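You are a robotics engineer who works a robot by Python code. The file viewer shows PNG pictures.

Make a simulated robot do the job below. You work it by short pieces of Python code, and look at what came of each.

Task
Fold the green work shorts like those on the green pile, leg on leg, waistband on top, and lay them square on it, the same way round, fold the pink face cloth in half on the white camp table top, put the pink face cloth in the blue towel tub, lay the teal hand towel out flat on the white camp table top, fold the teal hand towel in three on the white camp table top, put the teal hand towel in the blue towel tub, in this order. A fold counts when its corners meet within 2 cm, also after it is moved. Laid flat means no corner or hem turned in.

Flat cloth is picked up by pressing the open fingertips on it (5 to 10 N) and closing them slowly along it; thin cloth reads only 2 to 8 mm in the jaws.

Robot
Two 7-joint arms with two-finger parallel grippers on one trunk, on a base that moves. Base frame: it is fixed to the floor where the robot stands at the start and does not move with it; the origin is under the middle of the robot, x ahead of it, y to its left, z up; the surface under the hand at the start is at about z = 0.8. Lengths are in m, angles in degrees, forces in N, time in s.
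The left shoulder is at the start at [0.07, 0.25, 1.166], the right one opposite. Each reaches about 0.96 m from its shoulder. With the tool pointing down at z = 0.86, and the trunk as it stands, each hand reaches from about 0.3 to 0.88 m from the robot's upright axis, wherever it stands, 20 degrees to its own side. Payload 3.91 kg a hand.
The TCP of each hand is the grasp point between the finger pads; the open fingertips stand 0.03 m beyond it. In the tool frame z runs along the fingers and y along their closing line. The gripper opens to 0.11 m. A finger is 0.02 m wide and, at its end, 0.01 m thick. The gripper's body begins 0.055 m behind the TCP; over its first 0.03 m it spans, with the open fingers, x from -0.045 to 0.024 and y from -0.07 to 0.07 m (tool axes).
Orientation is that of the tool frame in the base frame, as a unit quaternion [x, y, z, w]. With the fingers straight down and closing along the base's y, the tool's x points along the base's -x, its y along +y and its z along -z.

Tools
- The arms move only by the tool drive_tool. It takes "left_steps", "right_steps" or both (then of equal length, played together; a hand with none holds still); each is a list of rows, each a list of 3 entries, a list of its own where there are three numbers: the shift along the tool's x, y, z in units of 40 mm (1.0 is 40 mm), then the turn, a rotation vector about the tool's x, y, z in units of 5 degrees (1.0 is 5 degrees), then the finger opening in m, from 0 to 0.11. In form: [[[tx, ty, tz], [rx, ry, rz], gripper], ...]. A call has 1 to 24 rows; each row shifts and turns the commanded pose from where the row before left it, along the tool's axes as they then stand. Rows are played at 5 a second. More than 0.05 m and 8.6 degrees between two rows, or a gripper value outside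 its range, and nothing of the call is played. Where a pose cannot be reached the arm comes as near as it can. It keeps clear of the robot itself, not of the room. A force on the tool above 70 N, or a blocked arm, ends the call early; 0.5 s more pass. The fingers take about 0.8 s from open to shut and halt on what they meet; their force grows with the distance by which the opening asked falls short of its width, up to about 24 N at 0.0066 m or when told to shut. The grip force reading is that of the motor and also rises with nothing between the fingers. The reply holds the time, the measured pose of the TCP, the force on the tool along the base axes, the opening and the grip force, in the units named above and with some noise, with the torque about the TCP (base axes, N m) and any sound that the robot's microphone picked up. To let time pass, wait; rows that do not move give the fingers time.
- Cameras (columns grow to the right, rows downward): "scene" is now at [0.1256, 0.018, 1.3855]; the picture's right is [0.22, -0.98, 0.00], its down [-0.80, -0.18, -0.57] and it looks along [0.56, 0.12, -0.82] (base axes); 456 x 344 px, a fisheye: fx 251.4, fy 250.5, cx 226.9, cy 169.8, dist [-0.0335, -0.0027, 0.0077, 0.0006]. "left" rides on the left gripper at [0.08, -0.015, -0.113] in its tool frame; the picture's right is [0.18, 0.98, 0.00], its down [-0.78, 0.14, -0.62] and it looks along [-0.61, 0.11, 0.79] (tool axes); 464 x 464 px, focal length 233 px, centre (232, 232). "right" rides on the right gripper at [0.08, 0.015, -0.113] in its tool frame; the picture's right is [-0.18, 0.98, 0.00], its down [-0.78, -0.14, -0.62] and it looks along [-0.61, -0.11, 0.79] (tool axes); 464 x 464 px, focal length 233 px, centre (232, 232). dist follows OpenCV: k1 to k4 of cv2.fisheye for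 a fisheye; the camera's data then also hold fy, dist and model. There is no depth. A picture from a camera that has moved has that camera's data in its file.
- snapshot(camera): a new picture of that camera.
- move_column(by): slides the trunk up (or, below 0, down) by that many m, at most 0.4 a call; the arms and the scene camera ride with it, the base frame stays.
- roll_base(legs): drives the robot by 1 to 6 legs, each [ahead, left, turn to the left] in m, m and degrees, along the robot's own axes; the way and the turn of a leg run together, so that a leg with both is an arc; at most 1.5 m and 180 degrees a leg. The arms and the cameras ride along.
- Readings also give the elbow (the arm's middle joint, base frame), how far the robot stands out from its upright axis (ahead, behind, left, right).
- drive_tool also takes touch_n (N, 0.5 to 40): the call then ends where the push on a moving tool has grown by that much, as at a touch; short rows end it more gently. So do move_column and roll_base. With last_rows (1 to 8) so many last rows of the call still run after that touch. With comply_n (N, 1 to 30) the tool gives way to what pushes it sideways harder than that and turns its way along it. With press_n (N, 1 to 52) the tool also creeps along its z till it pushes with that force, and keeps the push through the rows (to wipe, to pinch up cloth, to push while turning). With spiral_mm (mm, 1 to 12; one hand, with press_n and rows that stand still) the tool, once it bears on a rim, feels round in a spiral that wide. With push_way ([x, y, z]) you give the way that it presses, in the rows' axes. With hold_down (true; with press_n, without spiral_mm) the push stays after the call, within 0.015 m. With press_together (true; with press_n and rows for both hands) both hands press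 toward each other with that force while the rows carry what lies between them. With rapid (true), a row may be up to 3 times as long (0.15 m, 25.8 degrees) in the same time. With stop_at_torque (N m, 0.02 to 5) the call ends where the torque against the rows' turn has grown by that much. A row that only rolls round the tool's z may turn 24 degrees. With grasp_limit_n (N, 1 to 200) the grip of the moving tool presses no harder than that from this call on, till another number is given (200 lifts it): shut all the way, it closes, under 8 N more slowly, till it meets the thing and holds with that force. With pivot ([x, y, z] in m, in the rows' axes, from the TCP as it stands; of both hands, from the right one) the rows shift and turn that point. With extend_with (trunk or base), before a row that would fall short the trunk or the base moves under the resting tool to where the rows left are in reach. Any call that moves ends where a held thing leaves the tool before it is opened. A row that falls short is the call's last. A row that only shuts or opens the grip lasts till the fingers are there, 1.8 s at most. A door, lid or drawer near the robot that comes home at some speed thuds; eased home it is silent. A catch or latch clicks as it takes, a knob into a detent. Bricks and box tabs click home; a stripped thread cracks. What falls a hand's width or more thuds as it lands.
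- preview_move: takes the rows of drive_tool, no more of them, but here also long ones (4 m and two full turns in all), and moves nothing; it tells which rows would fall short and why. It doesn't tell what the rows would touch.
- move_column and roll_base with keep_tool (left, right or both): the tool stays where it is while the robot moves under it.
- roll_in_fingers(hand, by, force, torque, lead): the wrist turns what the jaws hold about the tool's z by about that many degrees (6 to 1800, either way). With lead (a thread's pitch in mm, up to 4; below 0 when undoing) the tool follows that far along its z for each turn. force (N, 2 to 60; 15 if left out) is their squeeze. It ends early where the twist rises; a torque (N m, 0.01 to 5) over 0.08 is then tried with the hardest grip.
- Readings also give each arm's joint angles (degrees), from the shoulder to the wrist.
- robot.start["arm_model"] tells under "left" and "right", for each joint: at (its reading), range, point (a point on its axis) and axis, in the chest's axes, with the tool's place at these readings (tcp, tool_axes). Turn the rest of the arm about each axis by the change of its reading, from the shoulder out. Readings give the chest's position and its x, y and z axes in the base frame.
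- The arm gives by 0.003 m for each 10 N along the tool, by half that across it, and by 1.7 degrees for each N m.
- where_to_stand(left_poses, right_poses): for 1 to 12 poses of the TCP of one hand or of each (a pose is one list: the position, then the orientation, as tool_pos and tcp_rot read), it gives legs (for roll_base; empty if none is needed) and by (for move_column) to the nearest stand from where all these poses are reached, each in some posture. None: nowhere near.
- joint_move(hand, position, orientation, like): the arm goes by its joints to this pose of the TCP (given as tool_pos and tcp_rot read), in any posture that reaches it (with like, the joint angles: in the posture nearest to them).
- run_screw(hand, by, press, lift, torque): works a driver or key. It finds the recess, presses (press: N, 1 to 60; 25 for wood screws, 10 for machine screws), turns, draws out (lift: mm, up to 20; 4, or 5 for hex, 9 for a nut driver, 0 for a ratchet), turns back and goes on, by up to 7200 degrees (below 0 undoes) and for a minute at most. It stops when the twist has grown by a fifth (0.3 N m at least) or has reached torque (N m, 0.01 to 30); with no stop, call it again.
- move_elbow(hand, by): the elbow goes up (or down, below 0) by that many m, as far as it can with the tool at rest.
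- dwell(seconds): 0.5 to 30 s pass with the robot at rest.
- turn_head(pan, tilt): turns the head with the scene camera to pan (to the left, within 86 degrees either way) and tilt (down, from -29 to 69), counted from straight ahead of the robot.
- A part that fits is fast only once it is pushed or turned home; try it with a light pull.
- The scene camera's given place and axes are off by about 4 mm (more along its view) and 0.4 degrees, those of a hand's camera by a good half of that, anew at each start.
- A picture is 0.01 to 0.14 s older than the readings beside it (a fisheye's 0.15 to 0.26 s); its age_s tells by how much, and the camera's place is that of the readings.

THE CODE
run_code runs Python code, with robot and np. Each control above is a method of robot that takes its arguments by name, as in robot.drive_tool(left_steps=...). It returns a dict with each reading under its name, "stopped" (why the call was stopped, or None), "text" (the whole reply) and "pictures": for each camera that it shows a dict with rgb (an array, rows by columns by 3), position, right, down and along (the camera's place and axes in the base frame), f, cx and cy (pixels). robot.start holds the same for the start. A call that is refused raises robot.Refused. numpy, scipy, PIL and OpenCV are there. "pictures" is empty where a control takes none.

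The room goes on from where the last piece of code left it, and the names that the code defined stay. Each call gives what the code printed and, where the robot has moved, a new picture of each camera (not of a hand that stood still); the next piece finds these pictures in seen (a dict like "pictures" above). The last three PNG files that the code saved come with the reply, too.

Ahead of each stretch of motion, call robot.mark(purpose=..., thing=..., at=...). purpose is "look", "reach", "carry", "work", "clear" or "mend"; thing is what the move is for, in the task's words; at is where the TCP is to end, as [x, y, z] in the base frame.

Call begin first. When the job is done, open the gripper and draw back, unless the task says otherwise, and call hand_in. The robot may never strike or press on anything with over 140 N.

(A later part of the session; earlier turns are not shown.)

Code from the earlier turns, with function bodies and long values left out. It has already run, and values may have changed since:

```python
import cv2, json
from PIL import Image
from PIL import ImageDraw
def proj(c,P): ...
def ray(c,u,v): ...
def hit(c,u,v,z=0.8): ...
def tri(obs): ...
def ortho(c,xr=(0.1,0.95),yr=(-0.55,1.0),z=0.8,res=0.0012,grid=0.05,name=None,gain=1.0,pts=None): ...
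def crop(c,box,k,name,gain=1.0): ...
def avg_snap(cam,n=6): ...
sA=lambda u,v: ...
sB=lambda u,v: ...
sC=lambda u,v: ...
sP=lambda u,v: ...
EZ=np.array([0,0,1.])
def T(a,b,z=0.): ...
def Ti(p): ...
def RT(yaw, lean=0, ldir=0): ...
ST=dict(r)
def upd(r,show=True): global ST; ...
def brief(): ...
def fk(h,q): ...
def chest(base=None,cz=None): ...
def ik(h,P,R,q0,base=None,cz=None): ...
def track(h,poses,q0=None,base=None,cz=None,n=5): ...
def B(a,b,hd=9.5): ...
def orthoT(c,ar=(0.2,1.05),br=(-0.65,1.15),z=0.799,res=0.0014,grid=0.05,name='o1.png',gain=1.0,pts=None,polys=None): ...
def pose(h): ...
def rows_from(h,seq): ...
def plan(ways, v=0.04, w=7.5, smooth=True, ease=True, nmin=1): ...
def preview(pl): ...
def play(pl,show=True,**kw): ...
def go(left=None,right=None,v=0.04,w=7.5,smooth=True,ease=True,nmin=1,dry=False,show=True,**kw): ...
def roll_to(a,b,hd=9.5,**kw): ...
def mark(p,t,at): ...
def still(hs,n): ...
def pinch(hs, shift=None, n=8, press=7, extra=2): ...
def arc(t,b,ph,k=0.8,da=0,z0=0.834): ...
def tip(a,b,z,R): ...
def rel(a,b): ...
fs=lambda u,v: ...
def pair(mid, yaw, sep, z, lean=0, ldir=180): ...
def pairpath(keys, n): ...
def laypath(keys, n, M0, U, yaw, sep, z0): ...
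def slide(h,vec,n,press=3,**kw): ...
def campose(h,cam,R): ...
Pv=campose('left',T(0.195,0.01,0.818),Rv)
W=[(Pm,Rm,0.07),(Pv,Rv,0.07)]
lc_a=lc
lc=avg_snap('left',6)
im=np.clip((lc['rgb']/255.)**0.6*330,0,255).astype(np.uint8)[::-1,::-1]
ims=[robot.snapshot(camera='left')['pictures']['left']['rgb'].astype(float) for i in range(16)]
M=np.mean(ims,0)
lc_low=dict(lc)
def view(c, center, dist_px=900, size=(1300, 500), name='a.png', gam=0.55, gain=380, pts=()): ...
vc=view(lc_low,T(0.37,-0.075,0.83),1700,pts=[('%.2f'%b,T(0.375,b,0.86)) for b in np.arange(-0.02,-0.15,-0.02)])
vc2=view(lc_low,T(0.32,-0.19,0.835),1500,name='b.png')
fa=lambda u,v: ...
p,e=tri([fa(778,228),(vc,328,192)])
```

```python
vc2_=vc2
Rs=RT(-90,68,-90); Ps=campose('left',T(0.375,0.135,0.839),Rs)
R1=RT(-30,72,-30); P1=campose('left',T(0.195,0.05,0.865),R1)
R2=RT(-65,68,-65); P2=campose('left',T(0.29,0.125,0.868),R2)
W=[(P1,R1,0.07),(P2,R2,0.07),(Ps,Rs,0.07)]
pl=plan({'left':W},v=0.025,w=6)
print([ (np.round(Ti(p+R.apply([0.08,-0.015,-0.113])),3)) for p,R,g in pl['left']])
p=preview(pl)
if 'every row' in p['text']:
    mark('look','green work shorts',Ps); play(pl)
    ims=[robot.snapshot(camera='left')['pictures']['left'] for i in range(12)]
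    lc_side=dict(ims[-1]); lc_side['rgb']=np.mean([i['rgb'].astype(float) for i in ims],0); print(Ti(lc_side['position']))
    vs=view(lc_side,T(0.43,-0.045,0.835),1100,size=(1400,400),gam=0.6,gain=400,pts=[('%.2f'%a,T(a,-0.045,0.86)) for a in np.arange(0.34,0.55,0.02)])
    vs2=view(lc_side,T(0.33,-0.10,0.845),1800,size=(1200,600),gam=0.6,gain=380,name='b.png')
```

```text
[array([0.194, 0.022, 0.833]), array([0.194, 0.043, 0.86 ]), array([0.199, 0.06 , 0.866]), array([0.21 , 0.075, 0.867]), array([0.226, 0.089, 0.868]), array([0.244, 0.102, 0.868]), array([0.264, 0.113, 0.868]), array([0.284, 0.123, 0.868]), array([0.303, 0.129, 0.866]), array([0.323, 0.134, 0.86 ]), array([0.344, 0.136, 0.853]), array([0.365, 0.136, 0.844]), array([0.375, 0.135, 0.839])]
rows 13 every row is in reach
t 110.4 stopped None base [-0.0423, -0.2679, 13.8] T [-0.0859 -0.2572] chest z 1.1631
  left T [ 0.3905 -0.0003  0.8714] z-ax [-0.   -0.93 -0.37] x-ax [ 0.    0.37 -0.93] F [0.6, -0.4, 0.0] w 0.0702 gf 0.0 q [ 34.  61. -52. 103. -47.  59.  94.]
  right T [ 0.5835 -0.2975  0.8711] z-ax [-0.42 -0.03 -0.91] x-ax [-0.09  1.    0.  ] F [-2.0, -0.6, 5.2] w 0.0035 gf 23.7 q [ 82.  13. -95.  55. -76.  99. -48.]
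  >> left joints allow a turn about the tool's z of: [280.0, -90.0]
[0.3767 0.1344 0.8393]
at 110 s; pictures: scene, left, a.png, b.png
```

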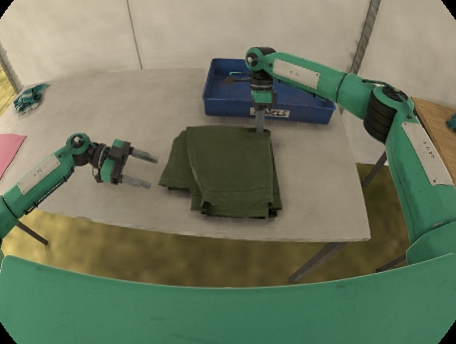

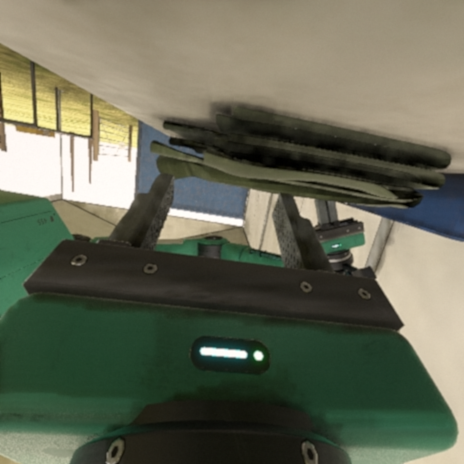

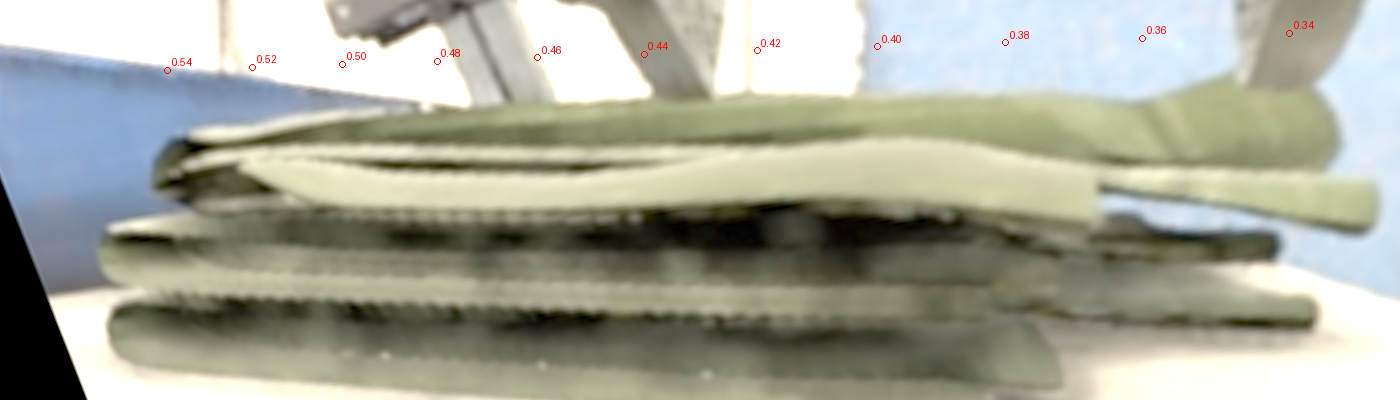

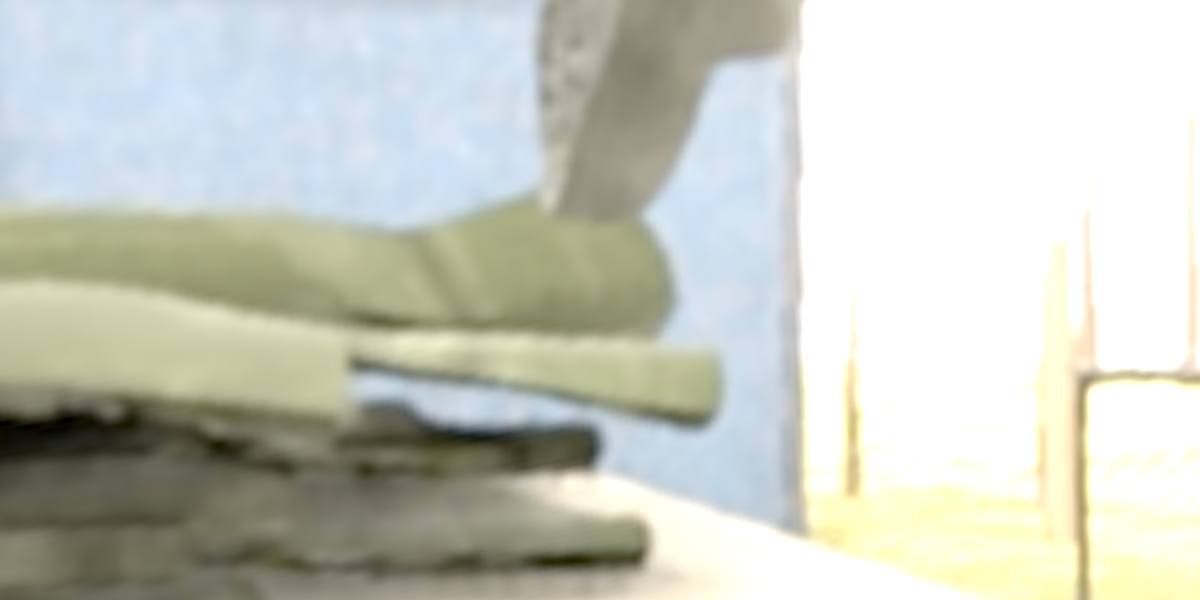

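```python
ims=[robot.snapshot(camera='left')['pictures']['left'] for i in range(24)]
lc_side['rgb']=(np.mean([i['rgb'].astype(float) for i in ims],0)*2+lc_side['rgb'])/3
_=view(lc_side,T(0.40,-0.045,0.835),2400,size=(1400,420),gam=0.75,gain=650,pts=[('%.3f'%a,T(a,-0.045,0.848)) for a in np.arange(0.36,0.46,0.01)])
_=view(lc_side,T(0.50,-0.06,0.835),2400,size=(1400,420),gam=0.75,gain=650,name='b.png')
_=view(lc_low,T(0.37,-0.05,0.832),3200,size=(1400,420),gam=0.8,gain=1000,name='c.png')
```

```text
at 110 s; pictures: a.png, b.png, c.png
```

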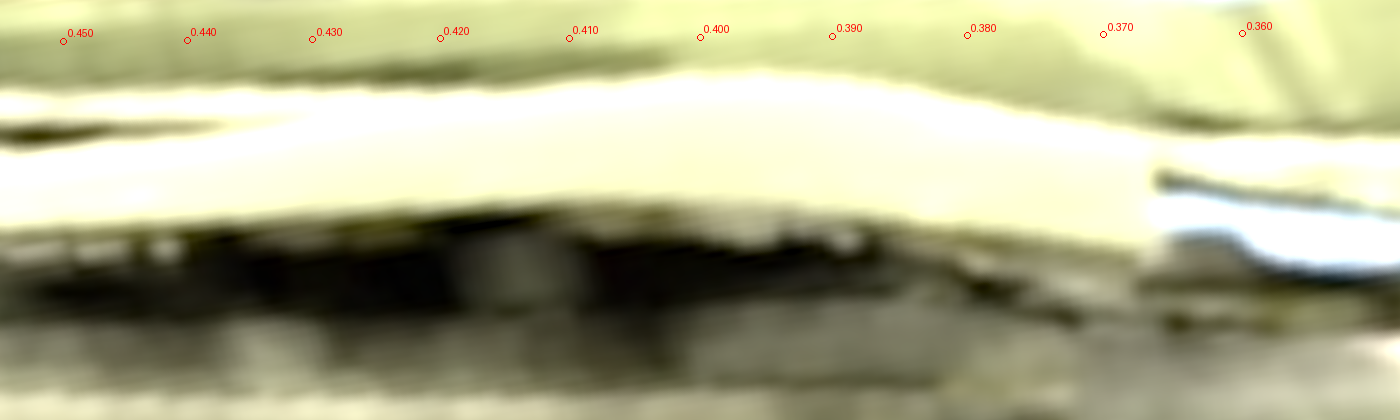

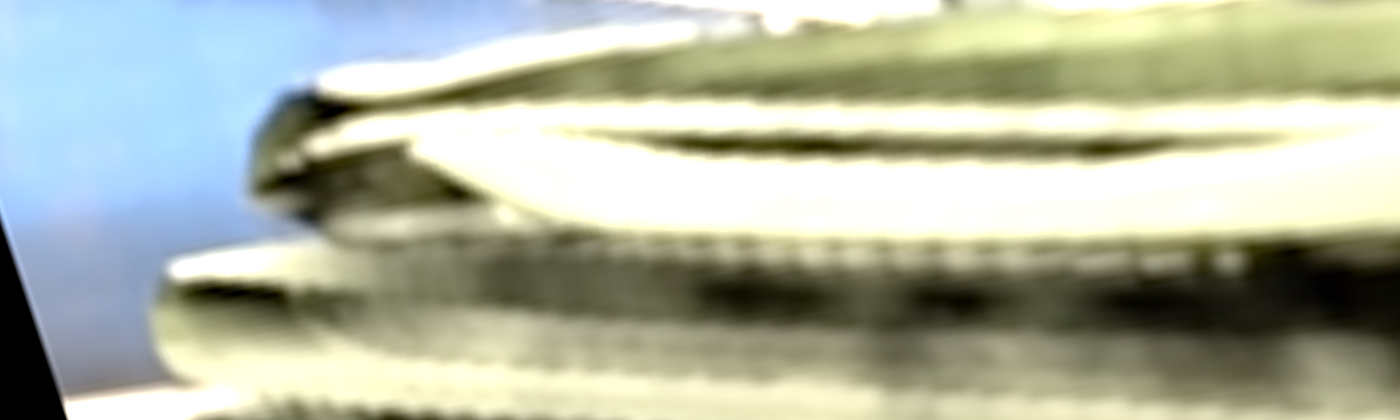

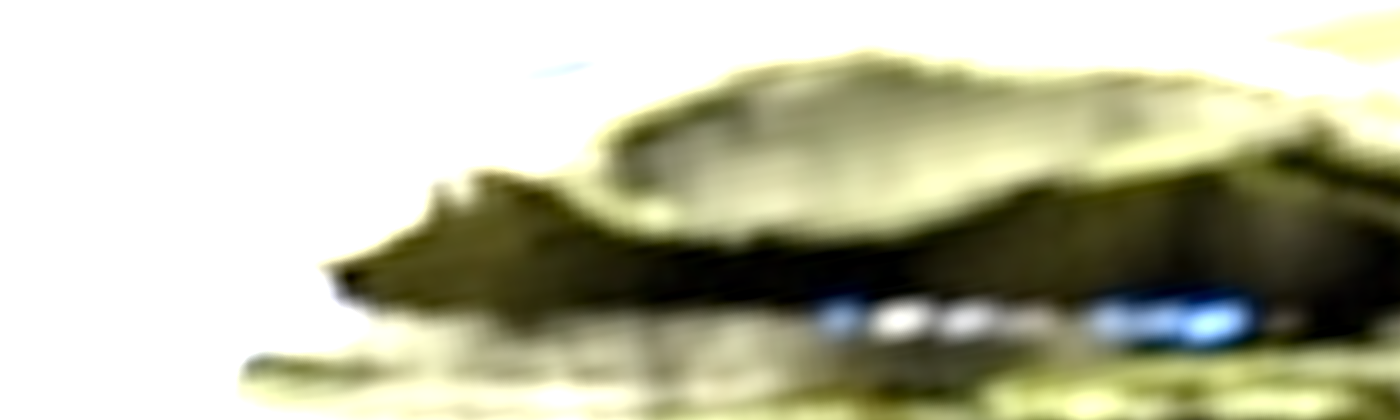

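```python
c=avg_snap('scene',6); crop(c,(150,170,290,230),9,'c.png',gain=2.4)
print('L3',[ (Ti(p),e) for p,e in [tri([(vs2,718,385),(vc2,535,240)])]])
fs=lambda u,v:(c,140+u/7-.5,100+v/7-.5)
print('L3 scene',[(Ti(p),e) for p,e in [tri([fs(357,772),(vc2,535,240)])]])
print('L4 scene',[(Ti(p),e) for p,e in [tri([fs(432,750),(vc2,625,8)])]])
print('L2',[(Ti(p),e) for p,e in [tri([(vs,1098,195),(vc,328,192)])]],[(Ti(p),e) for p,e in [tri([fs(133,590),(vc,328,192)])]])
for z in (0.85,0.86,0.87): 
    P=hit(vc2,625,8,z); print(z,Ti(P),proj(vs2,P))
```

```text
L3 [(array([ 0.3039, -0.1372,  0.8326]), [array([-0.1,  0.9]), array([ 0.1, -1.1])])]
L3 scene [(array([ 0.3008, -0.1394,  0.8306]), [array([-0.8, -1.5]), array([30.8, 15.3])])]
L4 scene [(array([ 0.3003, -0.1667,  0.8628]), [array([-1.9, -3.3]), array([56.8, 28.5])])]
L2 [(array([ 0.3668, -0.0363,  0.8356]), [array([-0.6,  5.2]), array([ 0.4, -7.4])])] [(array([ 0.3652, -0.0402,  0.8326]), [array([-1.5, -0.9]), array([41.5, 21.3])])]
0.85 [ 0.2683 -0.1022  0.85  ] [1026.8507  266.9159]
0.86 [ 0.2914 -0.1381  0.86  ] [792.6945 211.849 ]
0.87 [ 0.3145 -0.174   0.87  ] [604.4308 167.5747]
at 110 s; pictures: c.png
```

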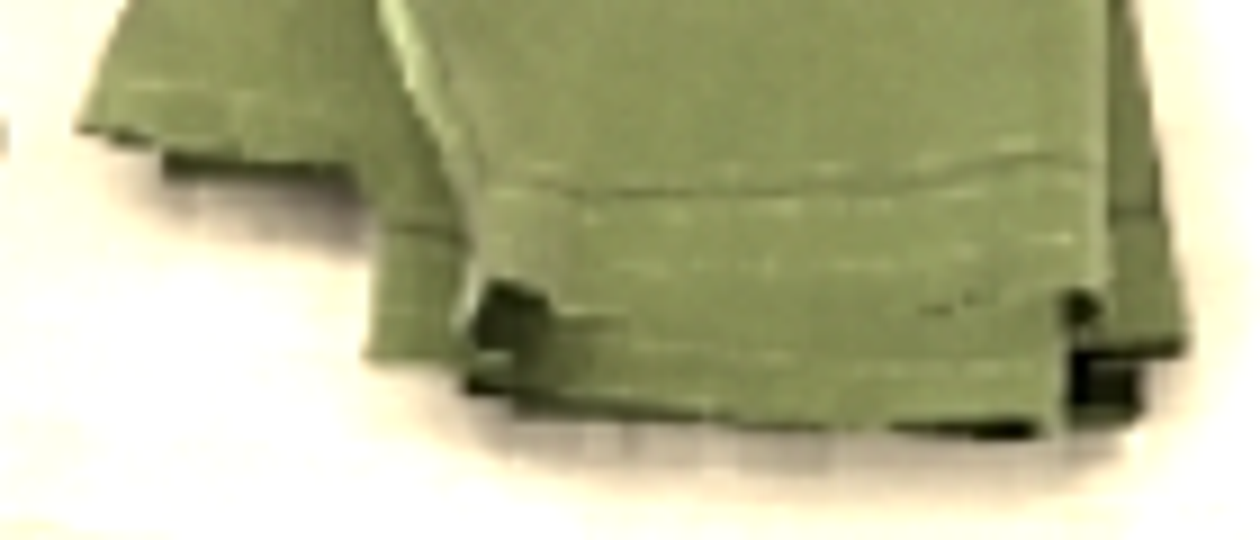

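```python
mark('mend','green work shorts',T(0.322,-0.176,0.878))
Ra=RT(-85,17,185); Rb=RT(-85,6,185)
Rr=[(tip(0.575,-0.298,0.854,Ra),Ra,0.026),(tip(0.578,-0.299,0.885,Rb),Rb,0.03),(T(0.54,-0.36,0.96),RT(-85),0.03),(T(0.50,-0.40,0.98),RT(-85),0.03)]
L=[(T(0.388,0.0,0.89),RT(-85,62,-90),0.07),(T(0.375,-0.02,0.92),RT(-65,45,-90),0.065),(T(0.335,-0.12,0.945),RT(-20,12,-90),0.055),(T(0.322,-0.174,0.925),RT(3),0.052)]
p=go(L,Rr,dry=True)
if 'every row' in p['text']:
    go(L,Rr,v=0.03)
    lc=avg_snap('left',5); c=avg_snap('scene',3)
    crop(lc,(60,0,400,240),3.6,'a.png',gain=1.9); 
    _=orthoT(lc,ar=(0.26,0.42),br=(-0.38,-0.02),z=0.845,res=0.0003,grid=0.02,name='o3.png',gain=1.8); print(Ti(lc['position']))
```

```text
rows 17 left hand would fall short: row 9, 10, 11, 12, 13, 14, 15, 16, 17 (row 9: joint 3, 7 at its end (1 is at the shoulder); short by 0.009 m and 4.0 degrees; another posture of the arm reaches the last pose; with extend_with the robot looks for a place from which the rows are in reach)
at 110 s; pictures: scene
```

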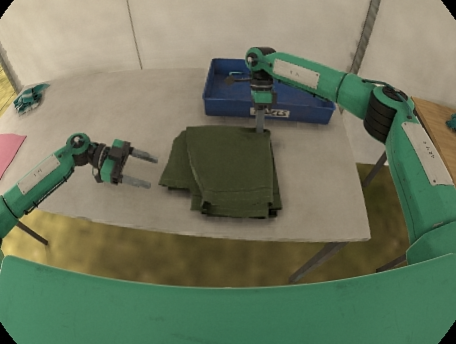

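```python
L=[(T(0.388,0.0,0.89),RT(-92,62,-90),0.07),(T(0.375,-0.02,0.92),RT(-110,45,-90),0.065),(T(0.335,-0.12,0.945),RT(-155,12,-90),0.055),(T(0.324,-0.174,0.925),RT(-178),0.052)]
p=go(L,Rr,dry=True)
if 'every row' in p['text']:
    go(L,Rr,v=0.03)
    lc=avg_snap('left',5); c=avg_snap('scene',3)
    crop(lc,(60,0,400,240),3.6,'a.png',gain=1.9); 
    _=orthoT(lc,ar=(0.26,0.42),br=(-0.38,-0.02),z=0.845,res=0.0003,grid=0.02,name='o3.png',gain=1.8); print(Ti(lc['position']))
```

```text
rows 17 every row is in reach
t 114.8 stopped None base [-0.0423, -0.2679, 13.8] T [-0.0859 -0.2572] chest z 1.1631
  left T [ 0.3227 -0.1746  0.925 ] z-ax [ 0. -0. -1.] x-ax [1.   0.03 0.  ] F [0.6, -0.4, -0.4] w 0.053 gf 0.0 q [  72.   28.  -80.  125. -102.  100.   92.]
  right T [ 0.4984 -0.399   0.9766] z-ax [ 0.01 -0.   -1.  ] x-ax [-0.09  1.   -0.  ] F [-0.1, -0.1, 0.2] w 0.0296 gf 0.1 q [ 93.  42. -93. 105. -89.  88. -27.]
  >> left joints allow a turn about the tool's z of: [260.0, -80.0] | right joints allow a turn about the tool's z of: [200.0, -140.0]
[ 0.4025 -0.1577  1.0384]
at 115 s; pictures: scene, right, left, a.png, o3.png
```

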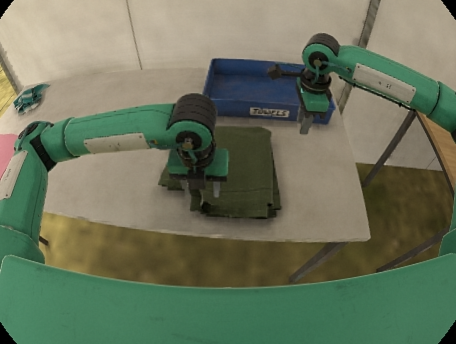

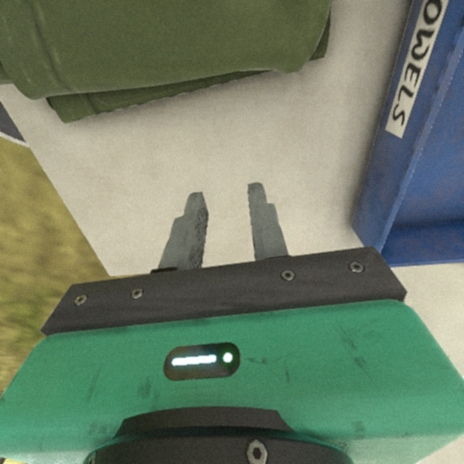

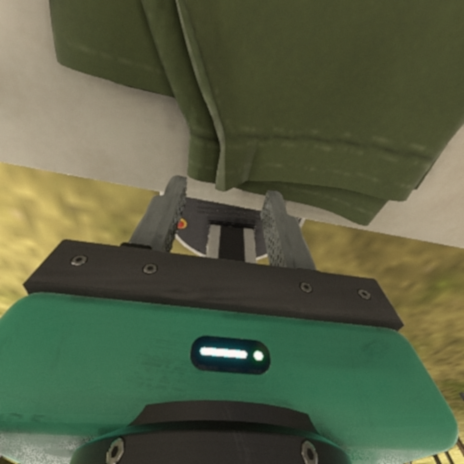

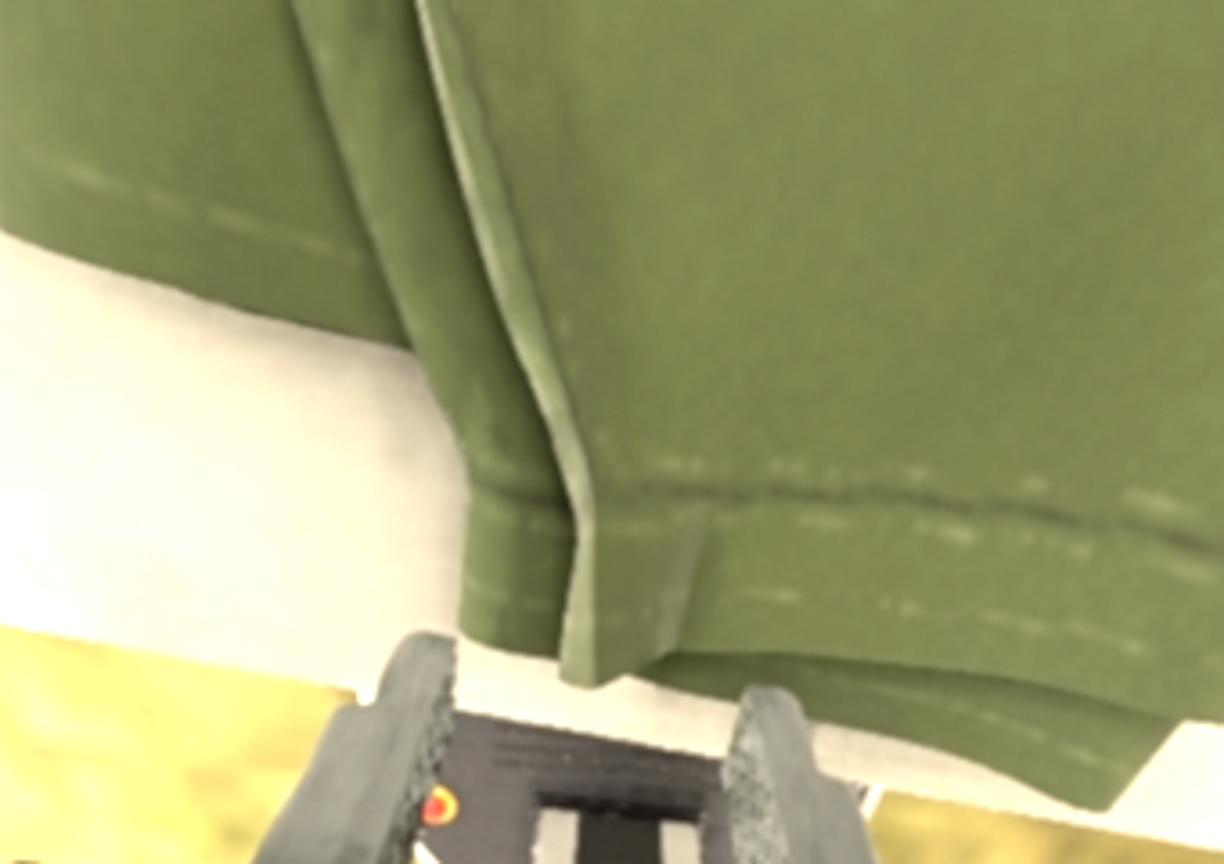

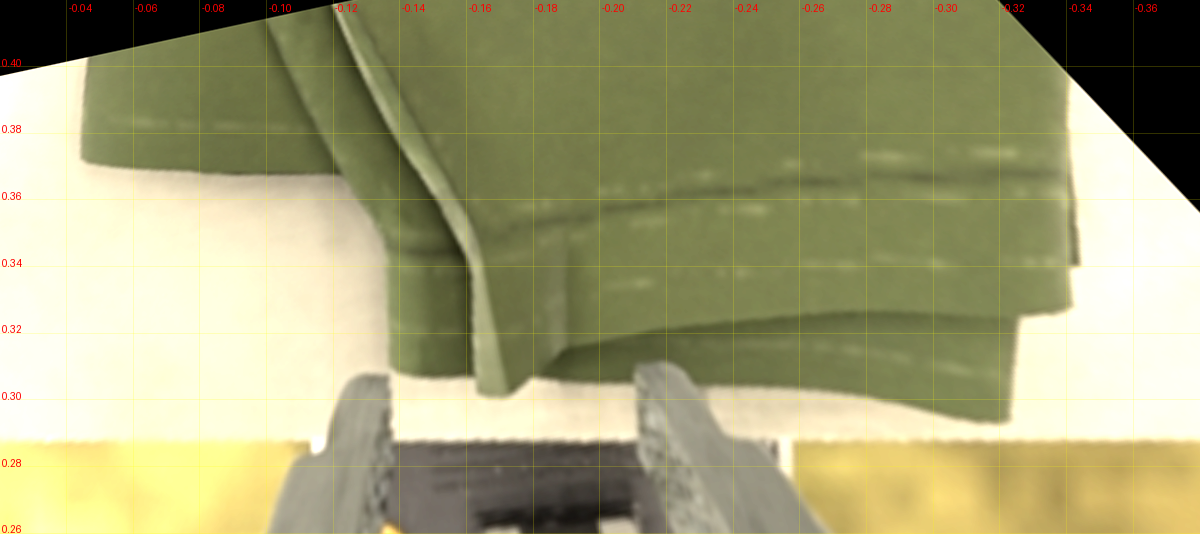

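```python
mark('mend','green work shorts',T(0.326,-0.14,0.868))
go([(T(0.326,-0.1755,0.895),RT(-178),0.046),(T(0.326,-0.1755,0.878),RT(-178),0.044)],v=0.018,show=False)
go([(T(0.326,-0.174,0.878),None,0.0)],nmin=4,ease=False,show=False)
r=upd(robot.drive_tool(**still(('left',),2)))
lc=avg_snap('left',2); crop(lc,(110,60,350,240),4,'b.png',gain=1.9)
if ST['left_width']>0.002:
    Ra=RT(-178,20,-88); Rb=RT(-178,42,-88)
    go([(tip(0.325,-0.166,0.852,Ra),Ra,0),(tip(0.324,-0.159,0.849,Rb),Rb,0)],v=0.008,w=6)
    lc=avg_snap('left',3); crop(lc,(110,60,400,260),4,'a.png',gain=1.9); c=avg_snap('scene',3); crop(c,(150,150,290,230),9,'c.png',gain=2.4)
```

```text
t 118.2 stopped None base [-0.0423, -0.2679, 13.8] T [-0.0859 -0.2572] chest z 1.1631
  left T [ 0.3259 -0.1741  0.8784] z-ax [-0.  0. -1.] x-ax [ 1.    0.03 -0.  ] F [0.9, -0.5, -0.2] w 0.0051 gf 17.6 q [  69.   29.  -84.  122. -108.   96.   89.]
  right T [ 0.4985 -0.399   0.9766] z-ax [ 0.01 -0.   -1.  ] x-ax [-0.09  1.   -0.  ] F [0.0, -0.1, 0.2] w 0.0296 gf 0.1 q [ 93.  42. -93. 105. -89.  88. -27.]
  >> left joints allow a turn about the tool's z of: [260.0, -90.0]
t 120.3 stopped None base [-0.0423, -0.2679, 13.8] T [-0.0859 -0.2572] chest z 1.163
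  left T [ 0.3226 -0.1385  0.8714] z-ax [ 0.03 -0.66 -0.75] x-ax [1.   0.04 0.  ] F [1.5, -0.9, -0.3] w 0.0055 gf 18.6 q [ 50.  53. -71. 127. -98.  54.  61.]
  right T [ 0.4981 -0.3983  0.9769] z-ax [ 0.01 -0.   -1.  ] x-ax [-0.09  1.   -0.  ] F [0.1, 0.0, 0.1] w 0.0296 gf 0.0 q [ 93.  42. -93. 105. -89.  88. -28.]
  >> left joints allow a turn about the tool's z of: [230.0, -110.0]
at 120 s; pictures: scene, left, b.png, a.png, c.png
```

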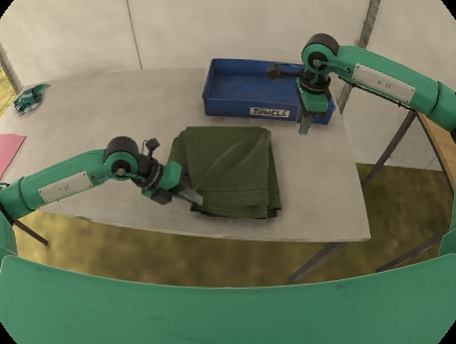

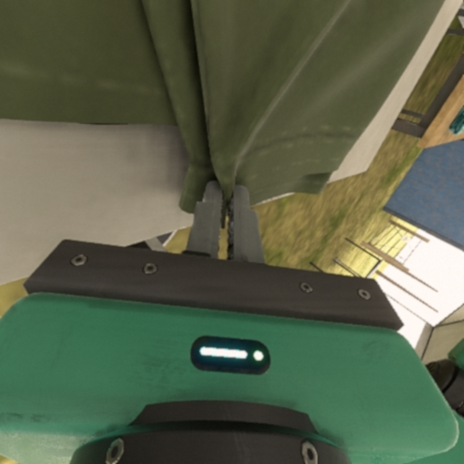

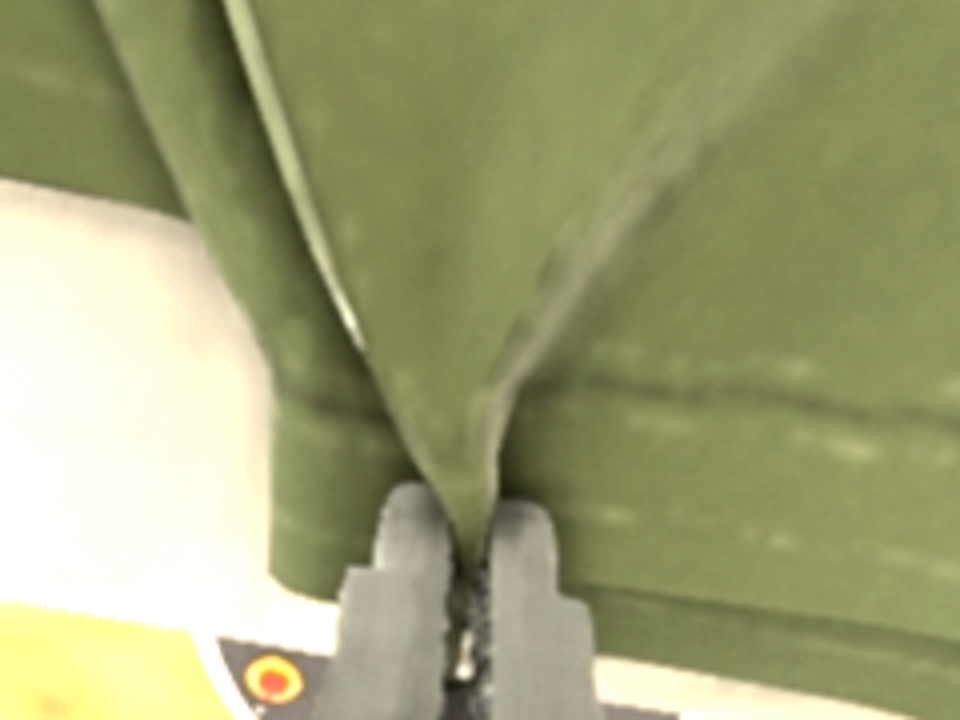

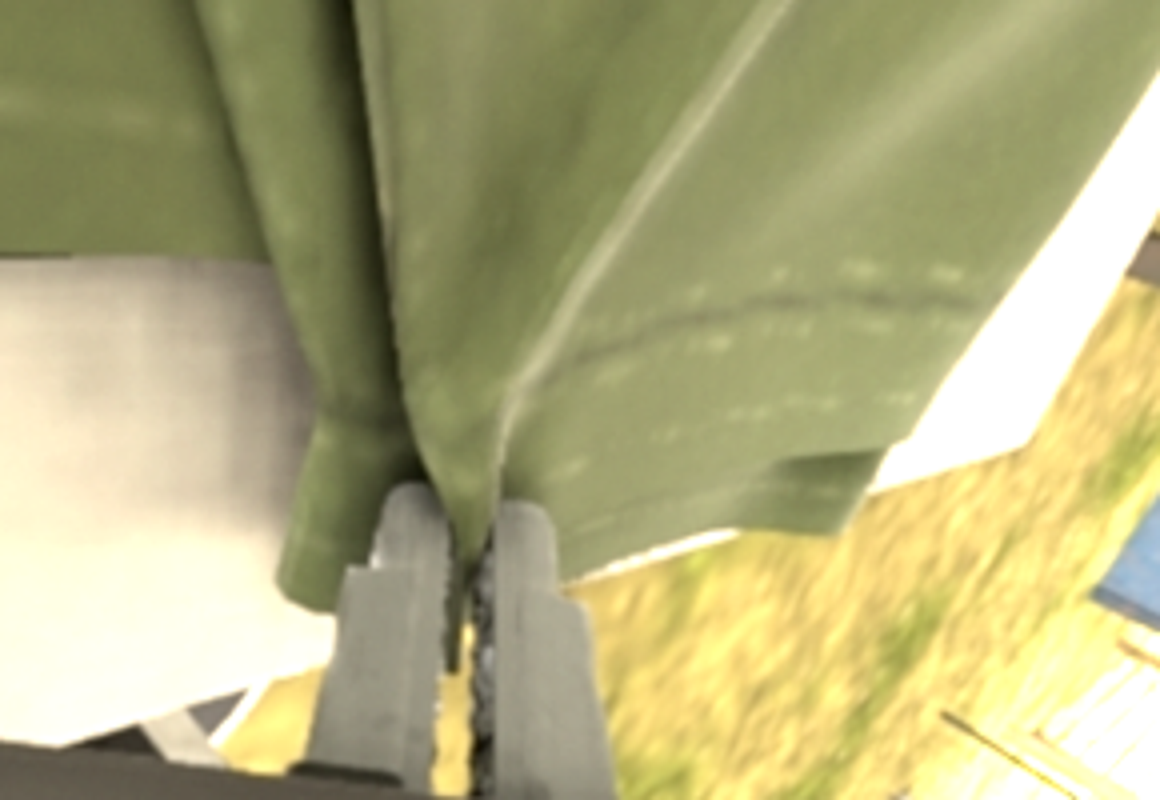

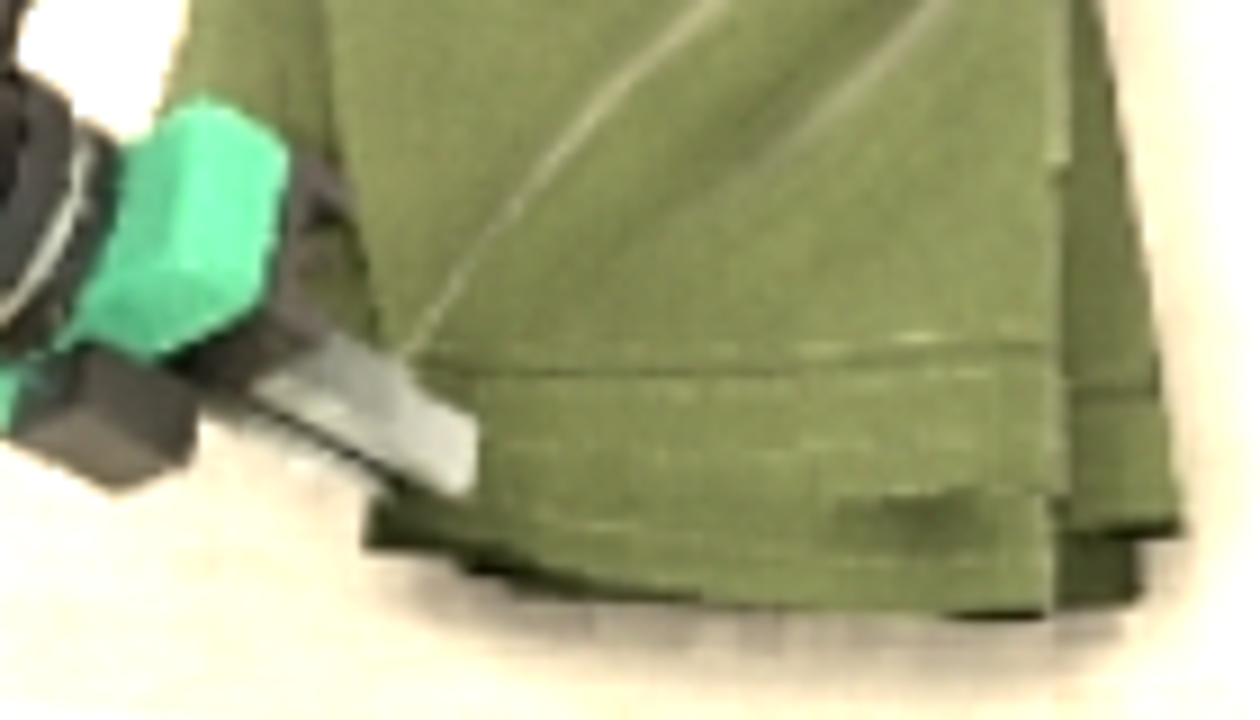

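```python
mark('clear','green work shorts',T(0.325,-0.15,0.925))
Rb=RT(-178,42,-88); Rc_=RT(-178,25,-88)
go([(tip(0.324,-0.160,0.851,Rb),Rb,0.018),(tip(0.324,-0.128,0.858,Rb),Rb,0.022),(tip(0.324,-0.125,0.88,Rc_),Rc_,0.03),(T(0.325,-0.15,0.925),RT(-178),0.05)],v=0.014,w=6.5,ease=False)
lc=avg_snap('left',5); c=avg_snap('scene',3)
crop(lc,(100,60,400,240),4,'a.png',gain=1.9); crop(c,(150,150,290,230),9,'c.png',gain=2.4)
_=orthoT(lc,ar=(0.26,0.42),br=(-0.38,-0.02),z=0.842,res=0.0003,grid=0.02,name='o3.png',gain=1.8)
```

```text
t 122.7 stopped None base [-0.0422, -0.268, 13.8] T [-0.0859 -0.2574] chest z 1.1642
  left T [ 0.3254 -0.1503  0.9257] z-ax [ 0.  0. -1.] x-ax [1.   0.04 0.  ] F [0.4, 0.1, -0.3] w 0.0503 gf 0.2 q [  73.   32.  -80.  126. -102.   98.   89.]
  right T [ 0.4986 -0.3986  0.9766] z-ax [ 0.01 -0.   -1.  ] x-ax [-0.09  1.   -0.  ] F [0.2, 0.2, 0.3] w 0.0296 gf 0.0 q [ 93.  42. -93. 105. -89.  88. -27.]
  >> left joints allow a turn about the tool's z of: [260.0, -80.0]
at 123 s; pictures: scene, left, a.png, c.png, o3.png
```

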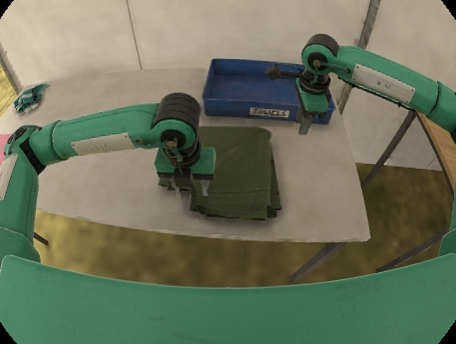

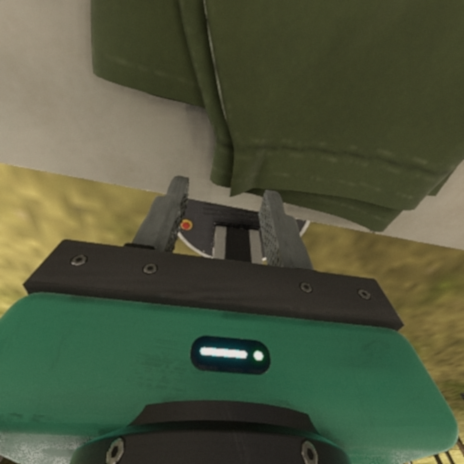

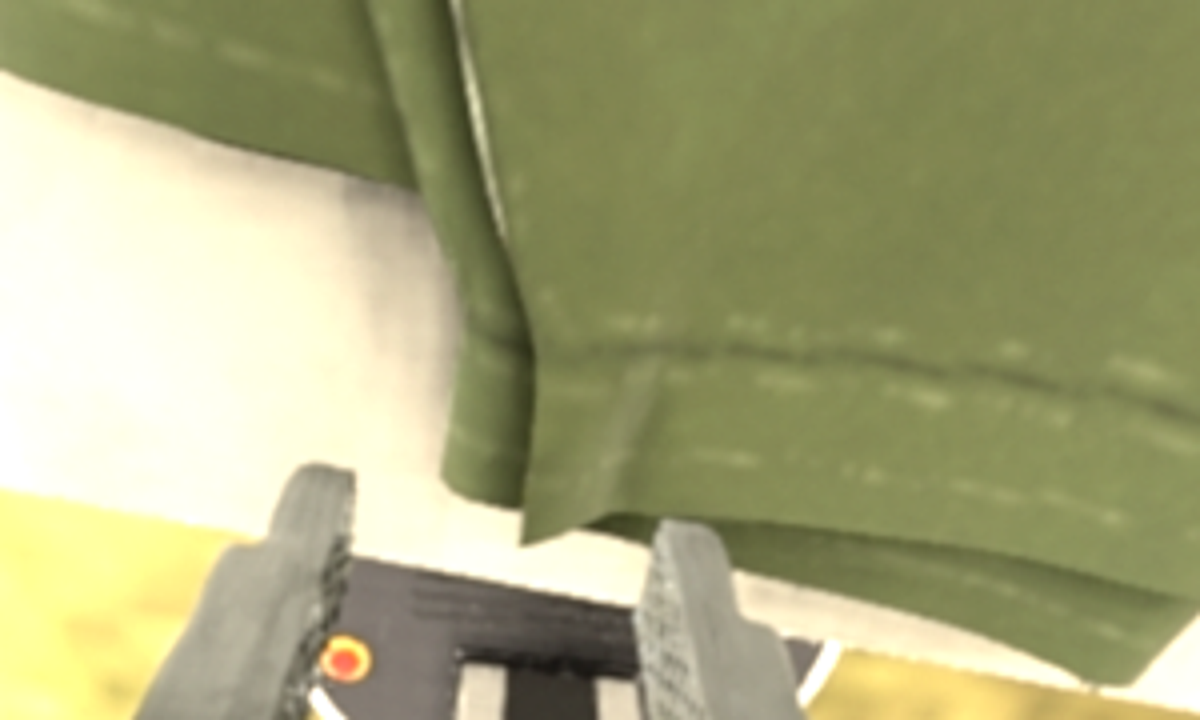

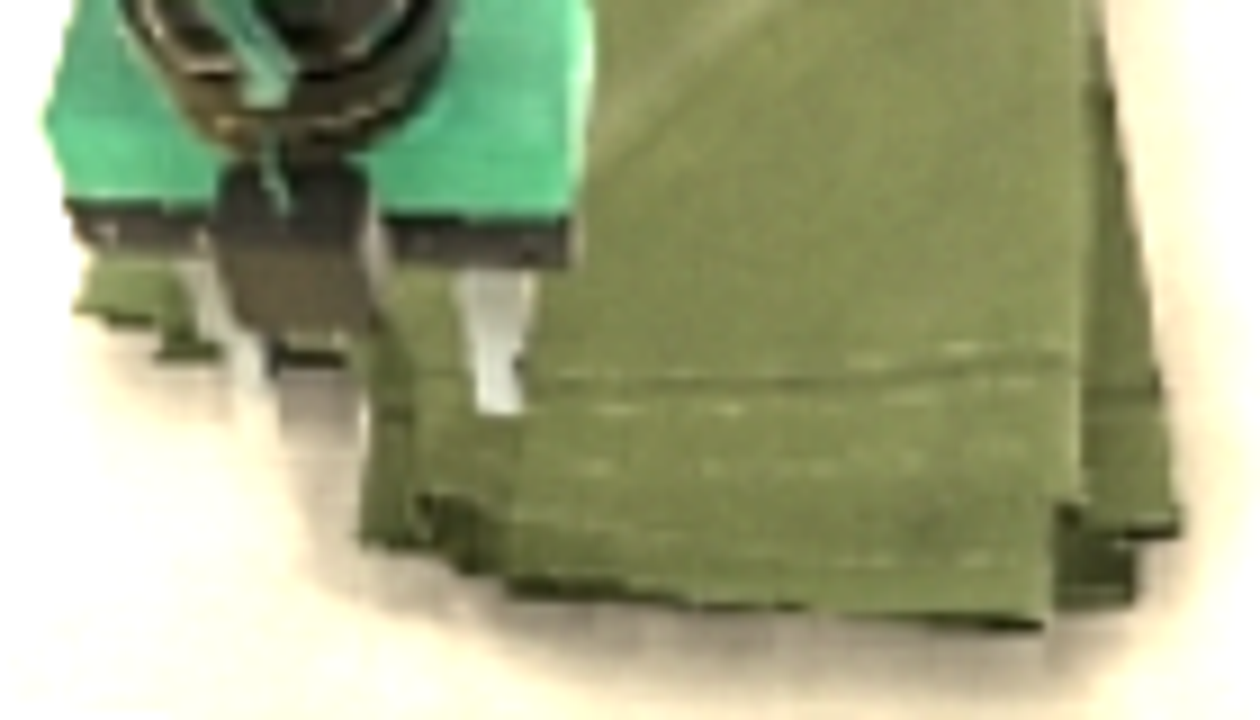

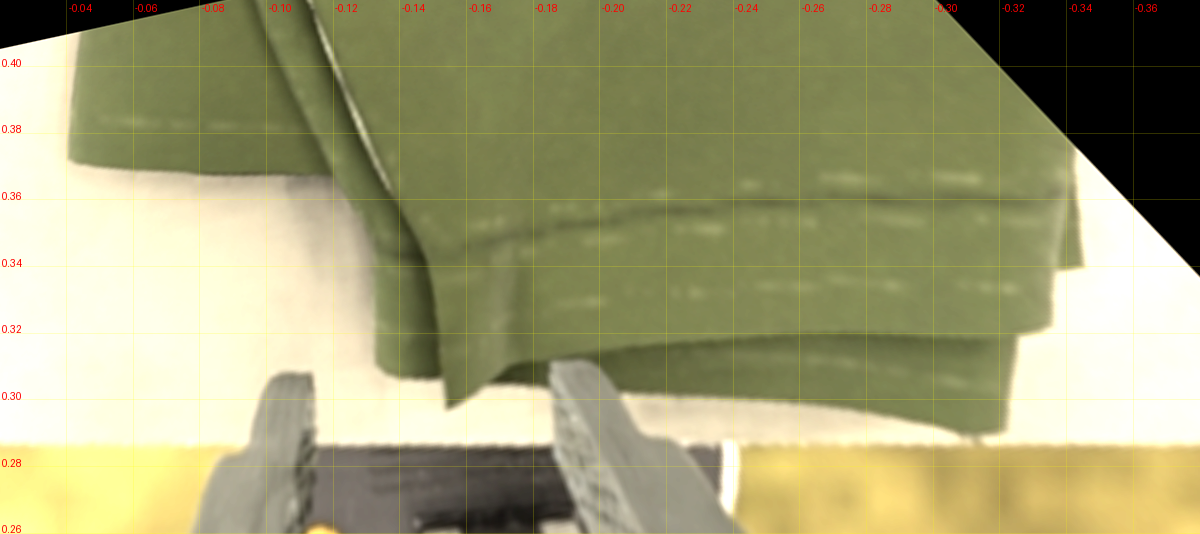

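```python
mark('mend','green work shorts',T(0.326,-0.145,0.871))
def Rl_(l): return RT(-178,l,-88)
W1=[(tip(0.326,-0.135,0.878,Rl_(35)),Rl_(35),0.035),(tip(0.326,-0.148,0.865,Rl_(50)),Rl_(50),0.03),(tip(0.326,-0.169,0.852,Rl_(50)),Rl_(50),0.03)]
W2=[(tip(0.326,-0.178,0.870,Rl_(60)),Rl_(60),0),(tip(0.326,-0.192,0.888,Rl_(74)),Rl_(74),0)]
W3=[(tip(0.328,-0.17,0.868,Rl_(70)),Rl_(70),0),(tip(0.330,-0.152,0.851,Rl_(66)),Rl_(66),0)]
p=go(W1+W2+W3,dry=True)
if 'every row' in p['text']:
    go(W1,v=0.014,w=7,show=False)
    lc=avg_snap('left',2); crop(lc,(110,60,350,240),4,'b.png',gain=1.9)
    go([(pose('left')[0],None,0.0)],nmin=3,ease=False,show=False)
    r=upd(robot.drive_tool(**still(('left',),2)))
    lc=avg_snap('left',2); crop(lc,(110,60,350,240),4,'a.png',gain=1.9)
```

```text
rows 13 every row is in reach
t 131.4 stopped None base [-0.0423, -0.2679, 13.8] T [-0.0859 -0.2572] chest z 1.1643
  left T [ 0.3241 -0.1463  0.8706] z-ax [ 0.03 -0.77 -0.64] x-ax [ 1.    0.03 -0.  ] F [1.3, 0.2, -0.3] w 0.0031 gf 11.3 q [ 46.  54. -69. 125. -92.  47.  53.]
  right T [ 0.4986 -0.3988  0.977 ] z-ax [ 0.01 -0.   -1.  ] x-ax [-0.09  1.   -0.  ] F [0.0, 0.1, 0.3] w 0.0296 gf 0.0 q [ 94.  42. -94. 105. -88.  88. -28.]
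  >> left joints allow a turn about the tool's z of: [220.0, -120.0]
at 131 s; pictures: scene, left, b.png, a.png
```

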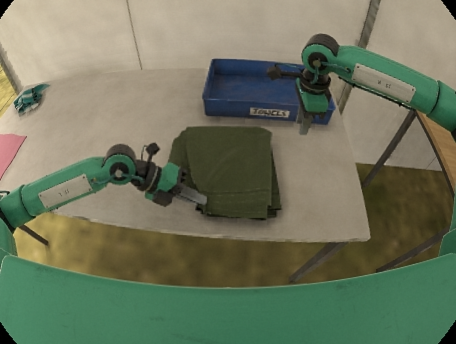

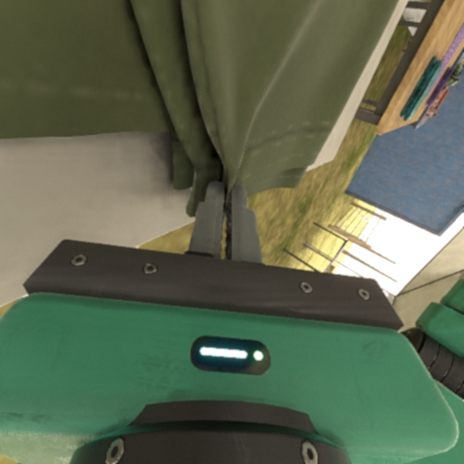

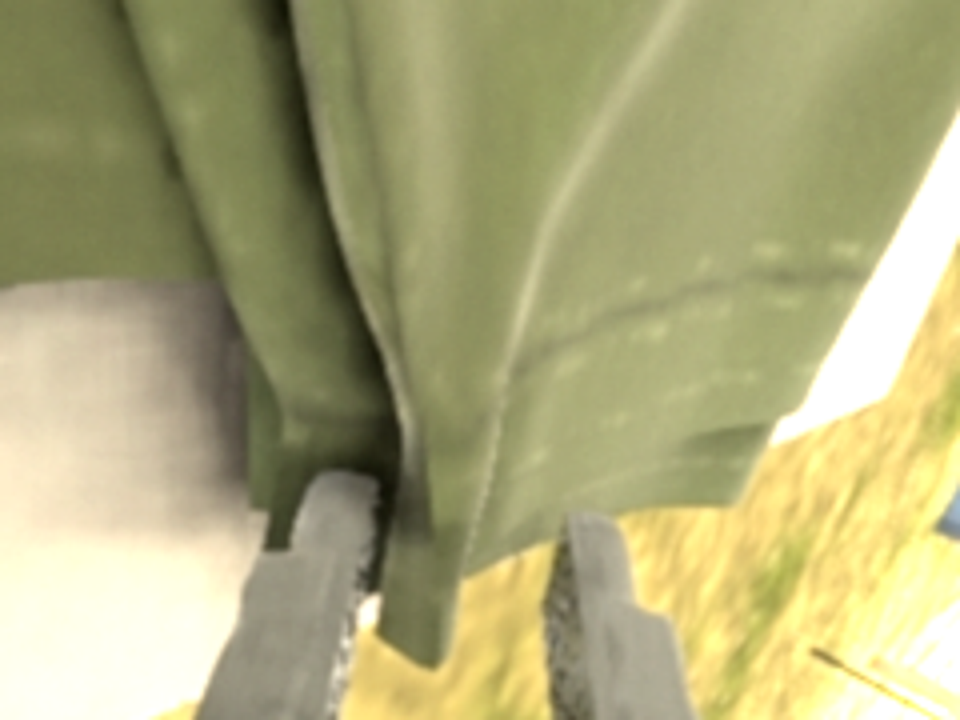

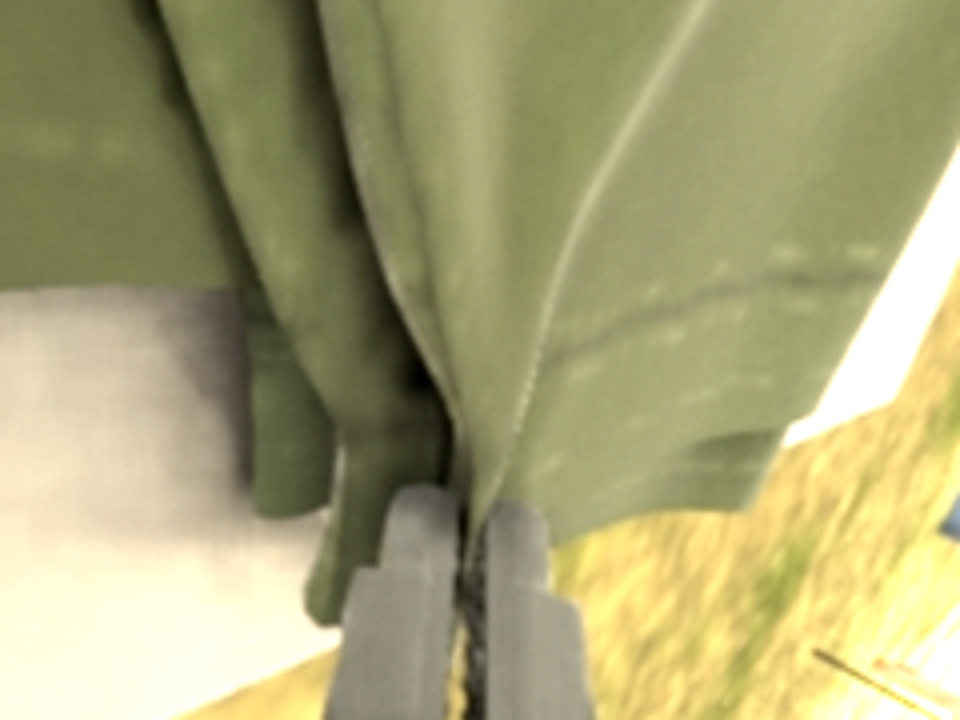

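```python
go(W2,v=0.012,w=7)
lc=avg_snap('left',3); c=avg_snap('scene',4); crop(lc,(80,60,350,280),4,'a.png',gain=1.9); crop(c,(150,150,290,230),9,'c.png',gain=2.4)
_=orthoT(lc,ar=(0.26,0.42),br=(-0.3,-0.06),z=0.835,res=0.0003,grid=0.02,name='o3.png',gain=1.8); print(Ti(lc['position']))
```

```text
t 132.8 stopped None base [-0.0423, -0.2679, 13.8] T [-0.0859 -0.2572] chest z 1.1643
  left T [ 0.3258 -0.1635  0.8966] z-ax [ 0.03 -0.96 -0.28] x-ax [ 1.    0.03 -0.  ] F [1.2, -0.4, -0.4] w 0.0031 gf 10.7 q [ 33.  52. -58. 121. -64.  38.  24.]
  right T [ 0.4985 -0.3988  0.9771] z-ax [ 0.01 -0.   -1.  ] x-ax [-0.09  1.   -0.  ] F [0.0, 0.1, 0.2] w 0.0296 gf 0.0 q [ 94.  42. -94. 105. -88.  88. -28.]
  >> left joints allow a turn about the tool's z of: [200.0, -250.0]
[ 0.4026 -0.0486  0.9137]
at 133 s; pictures: scene, left, a.png, c.png, o3.png
```

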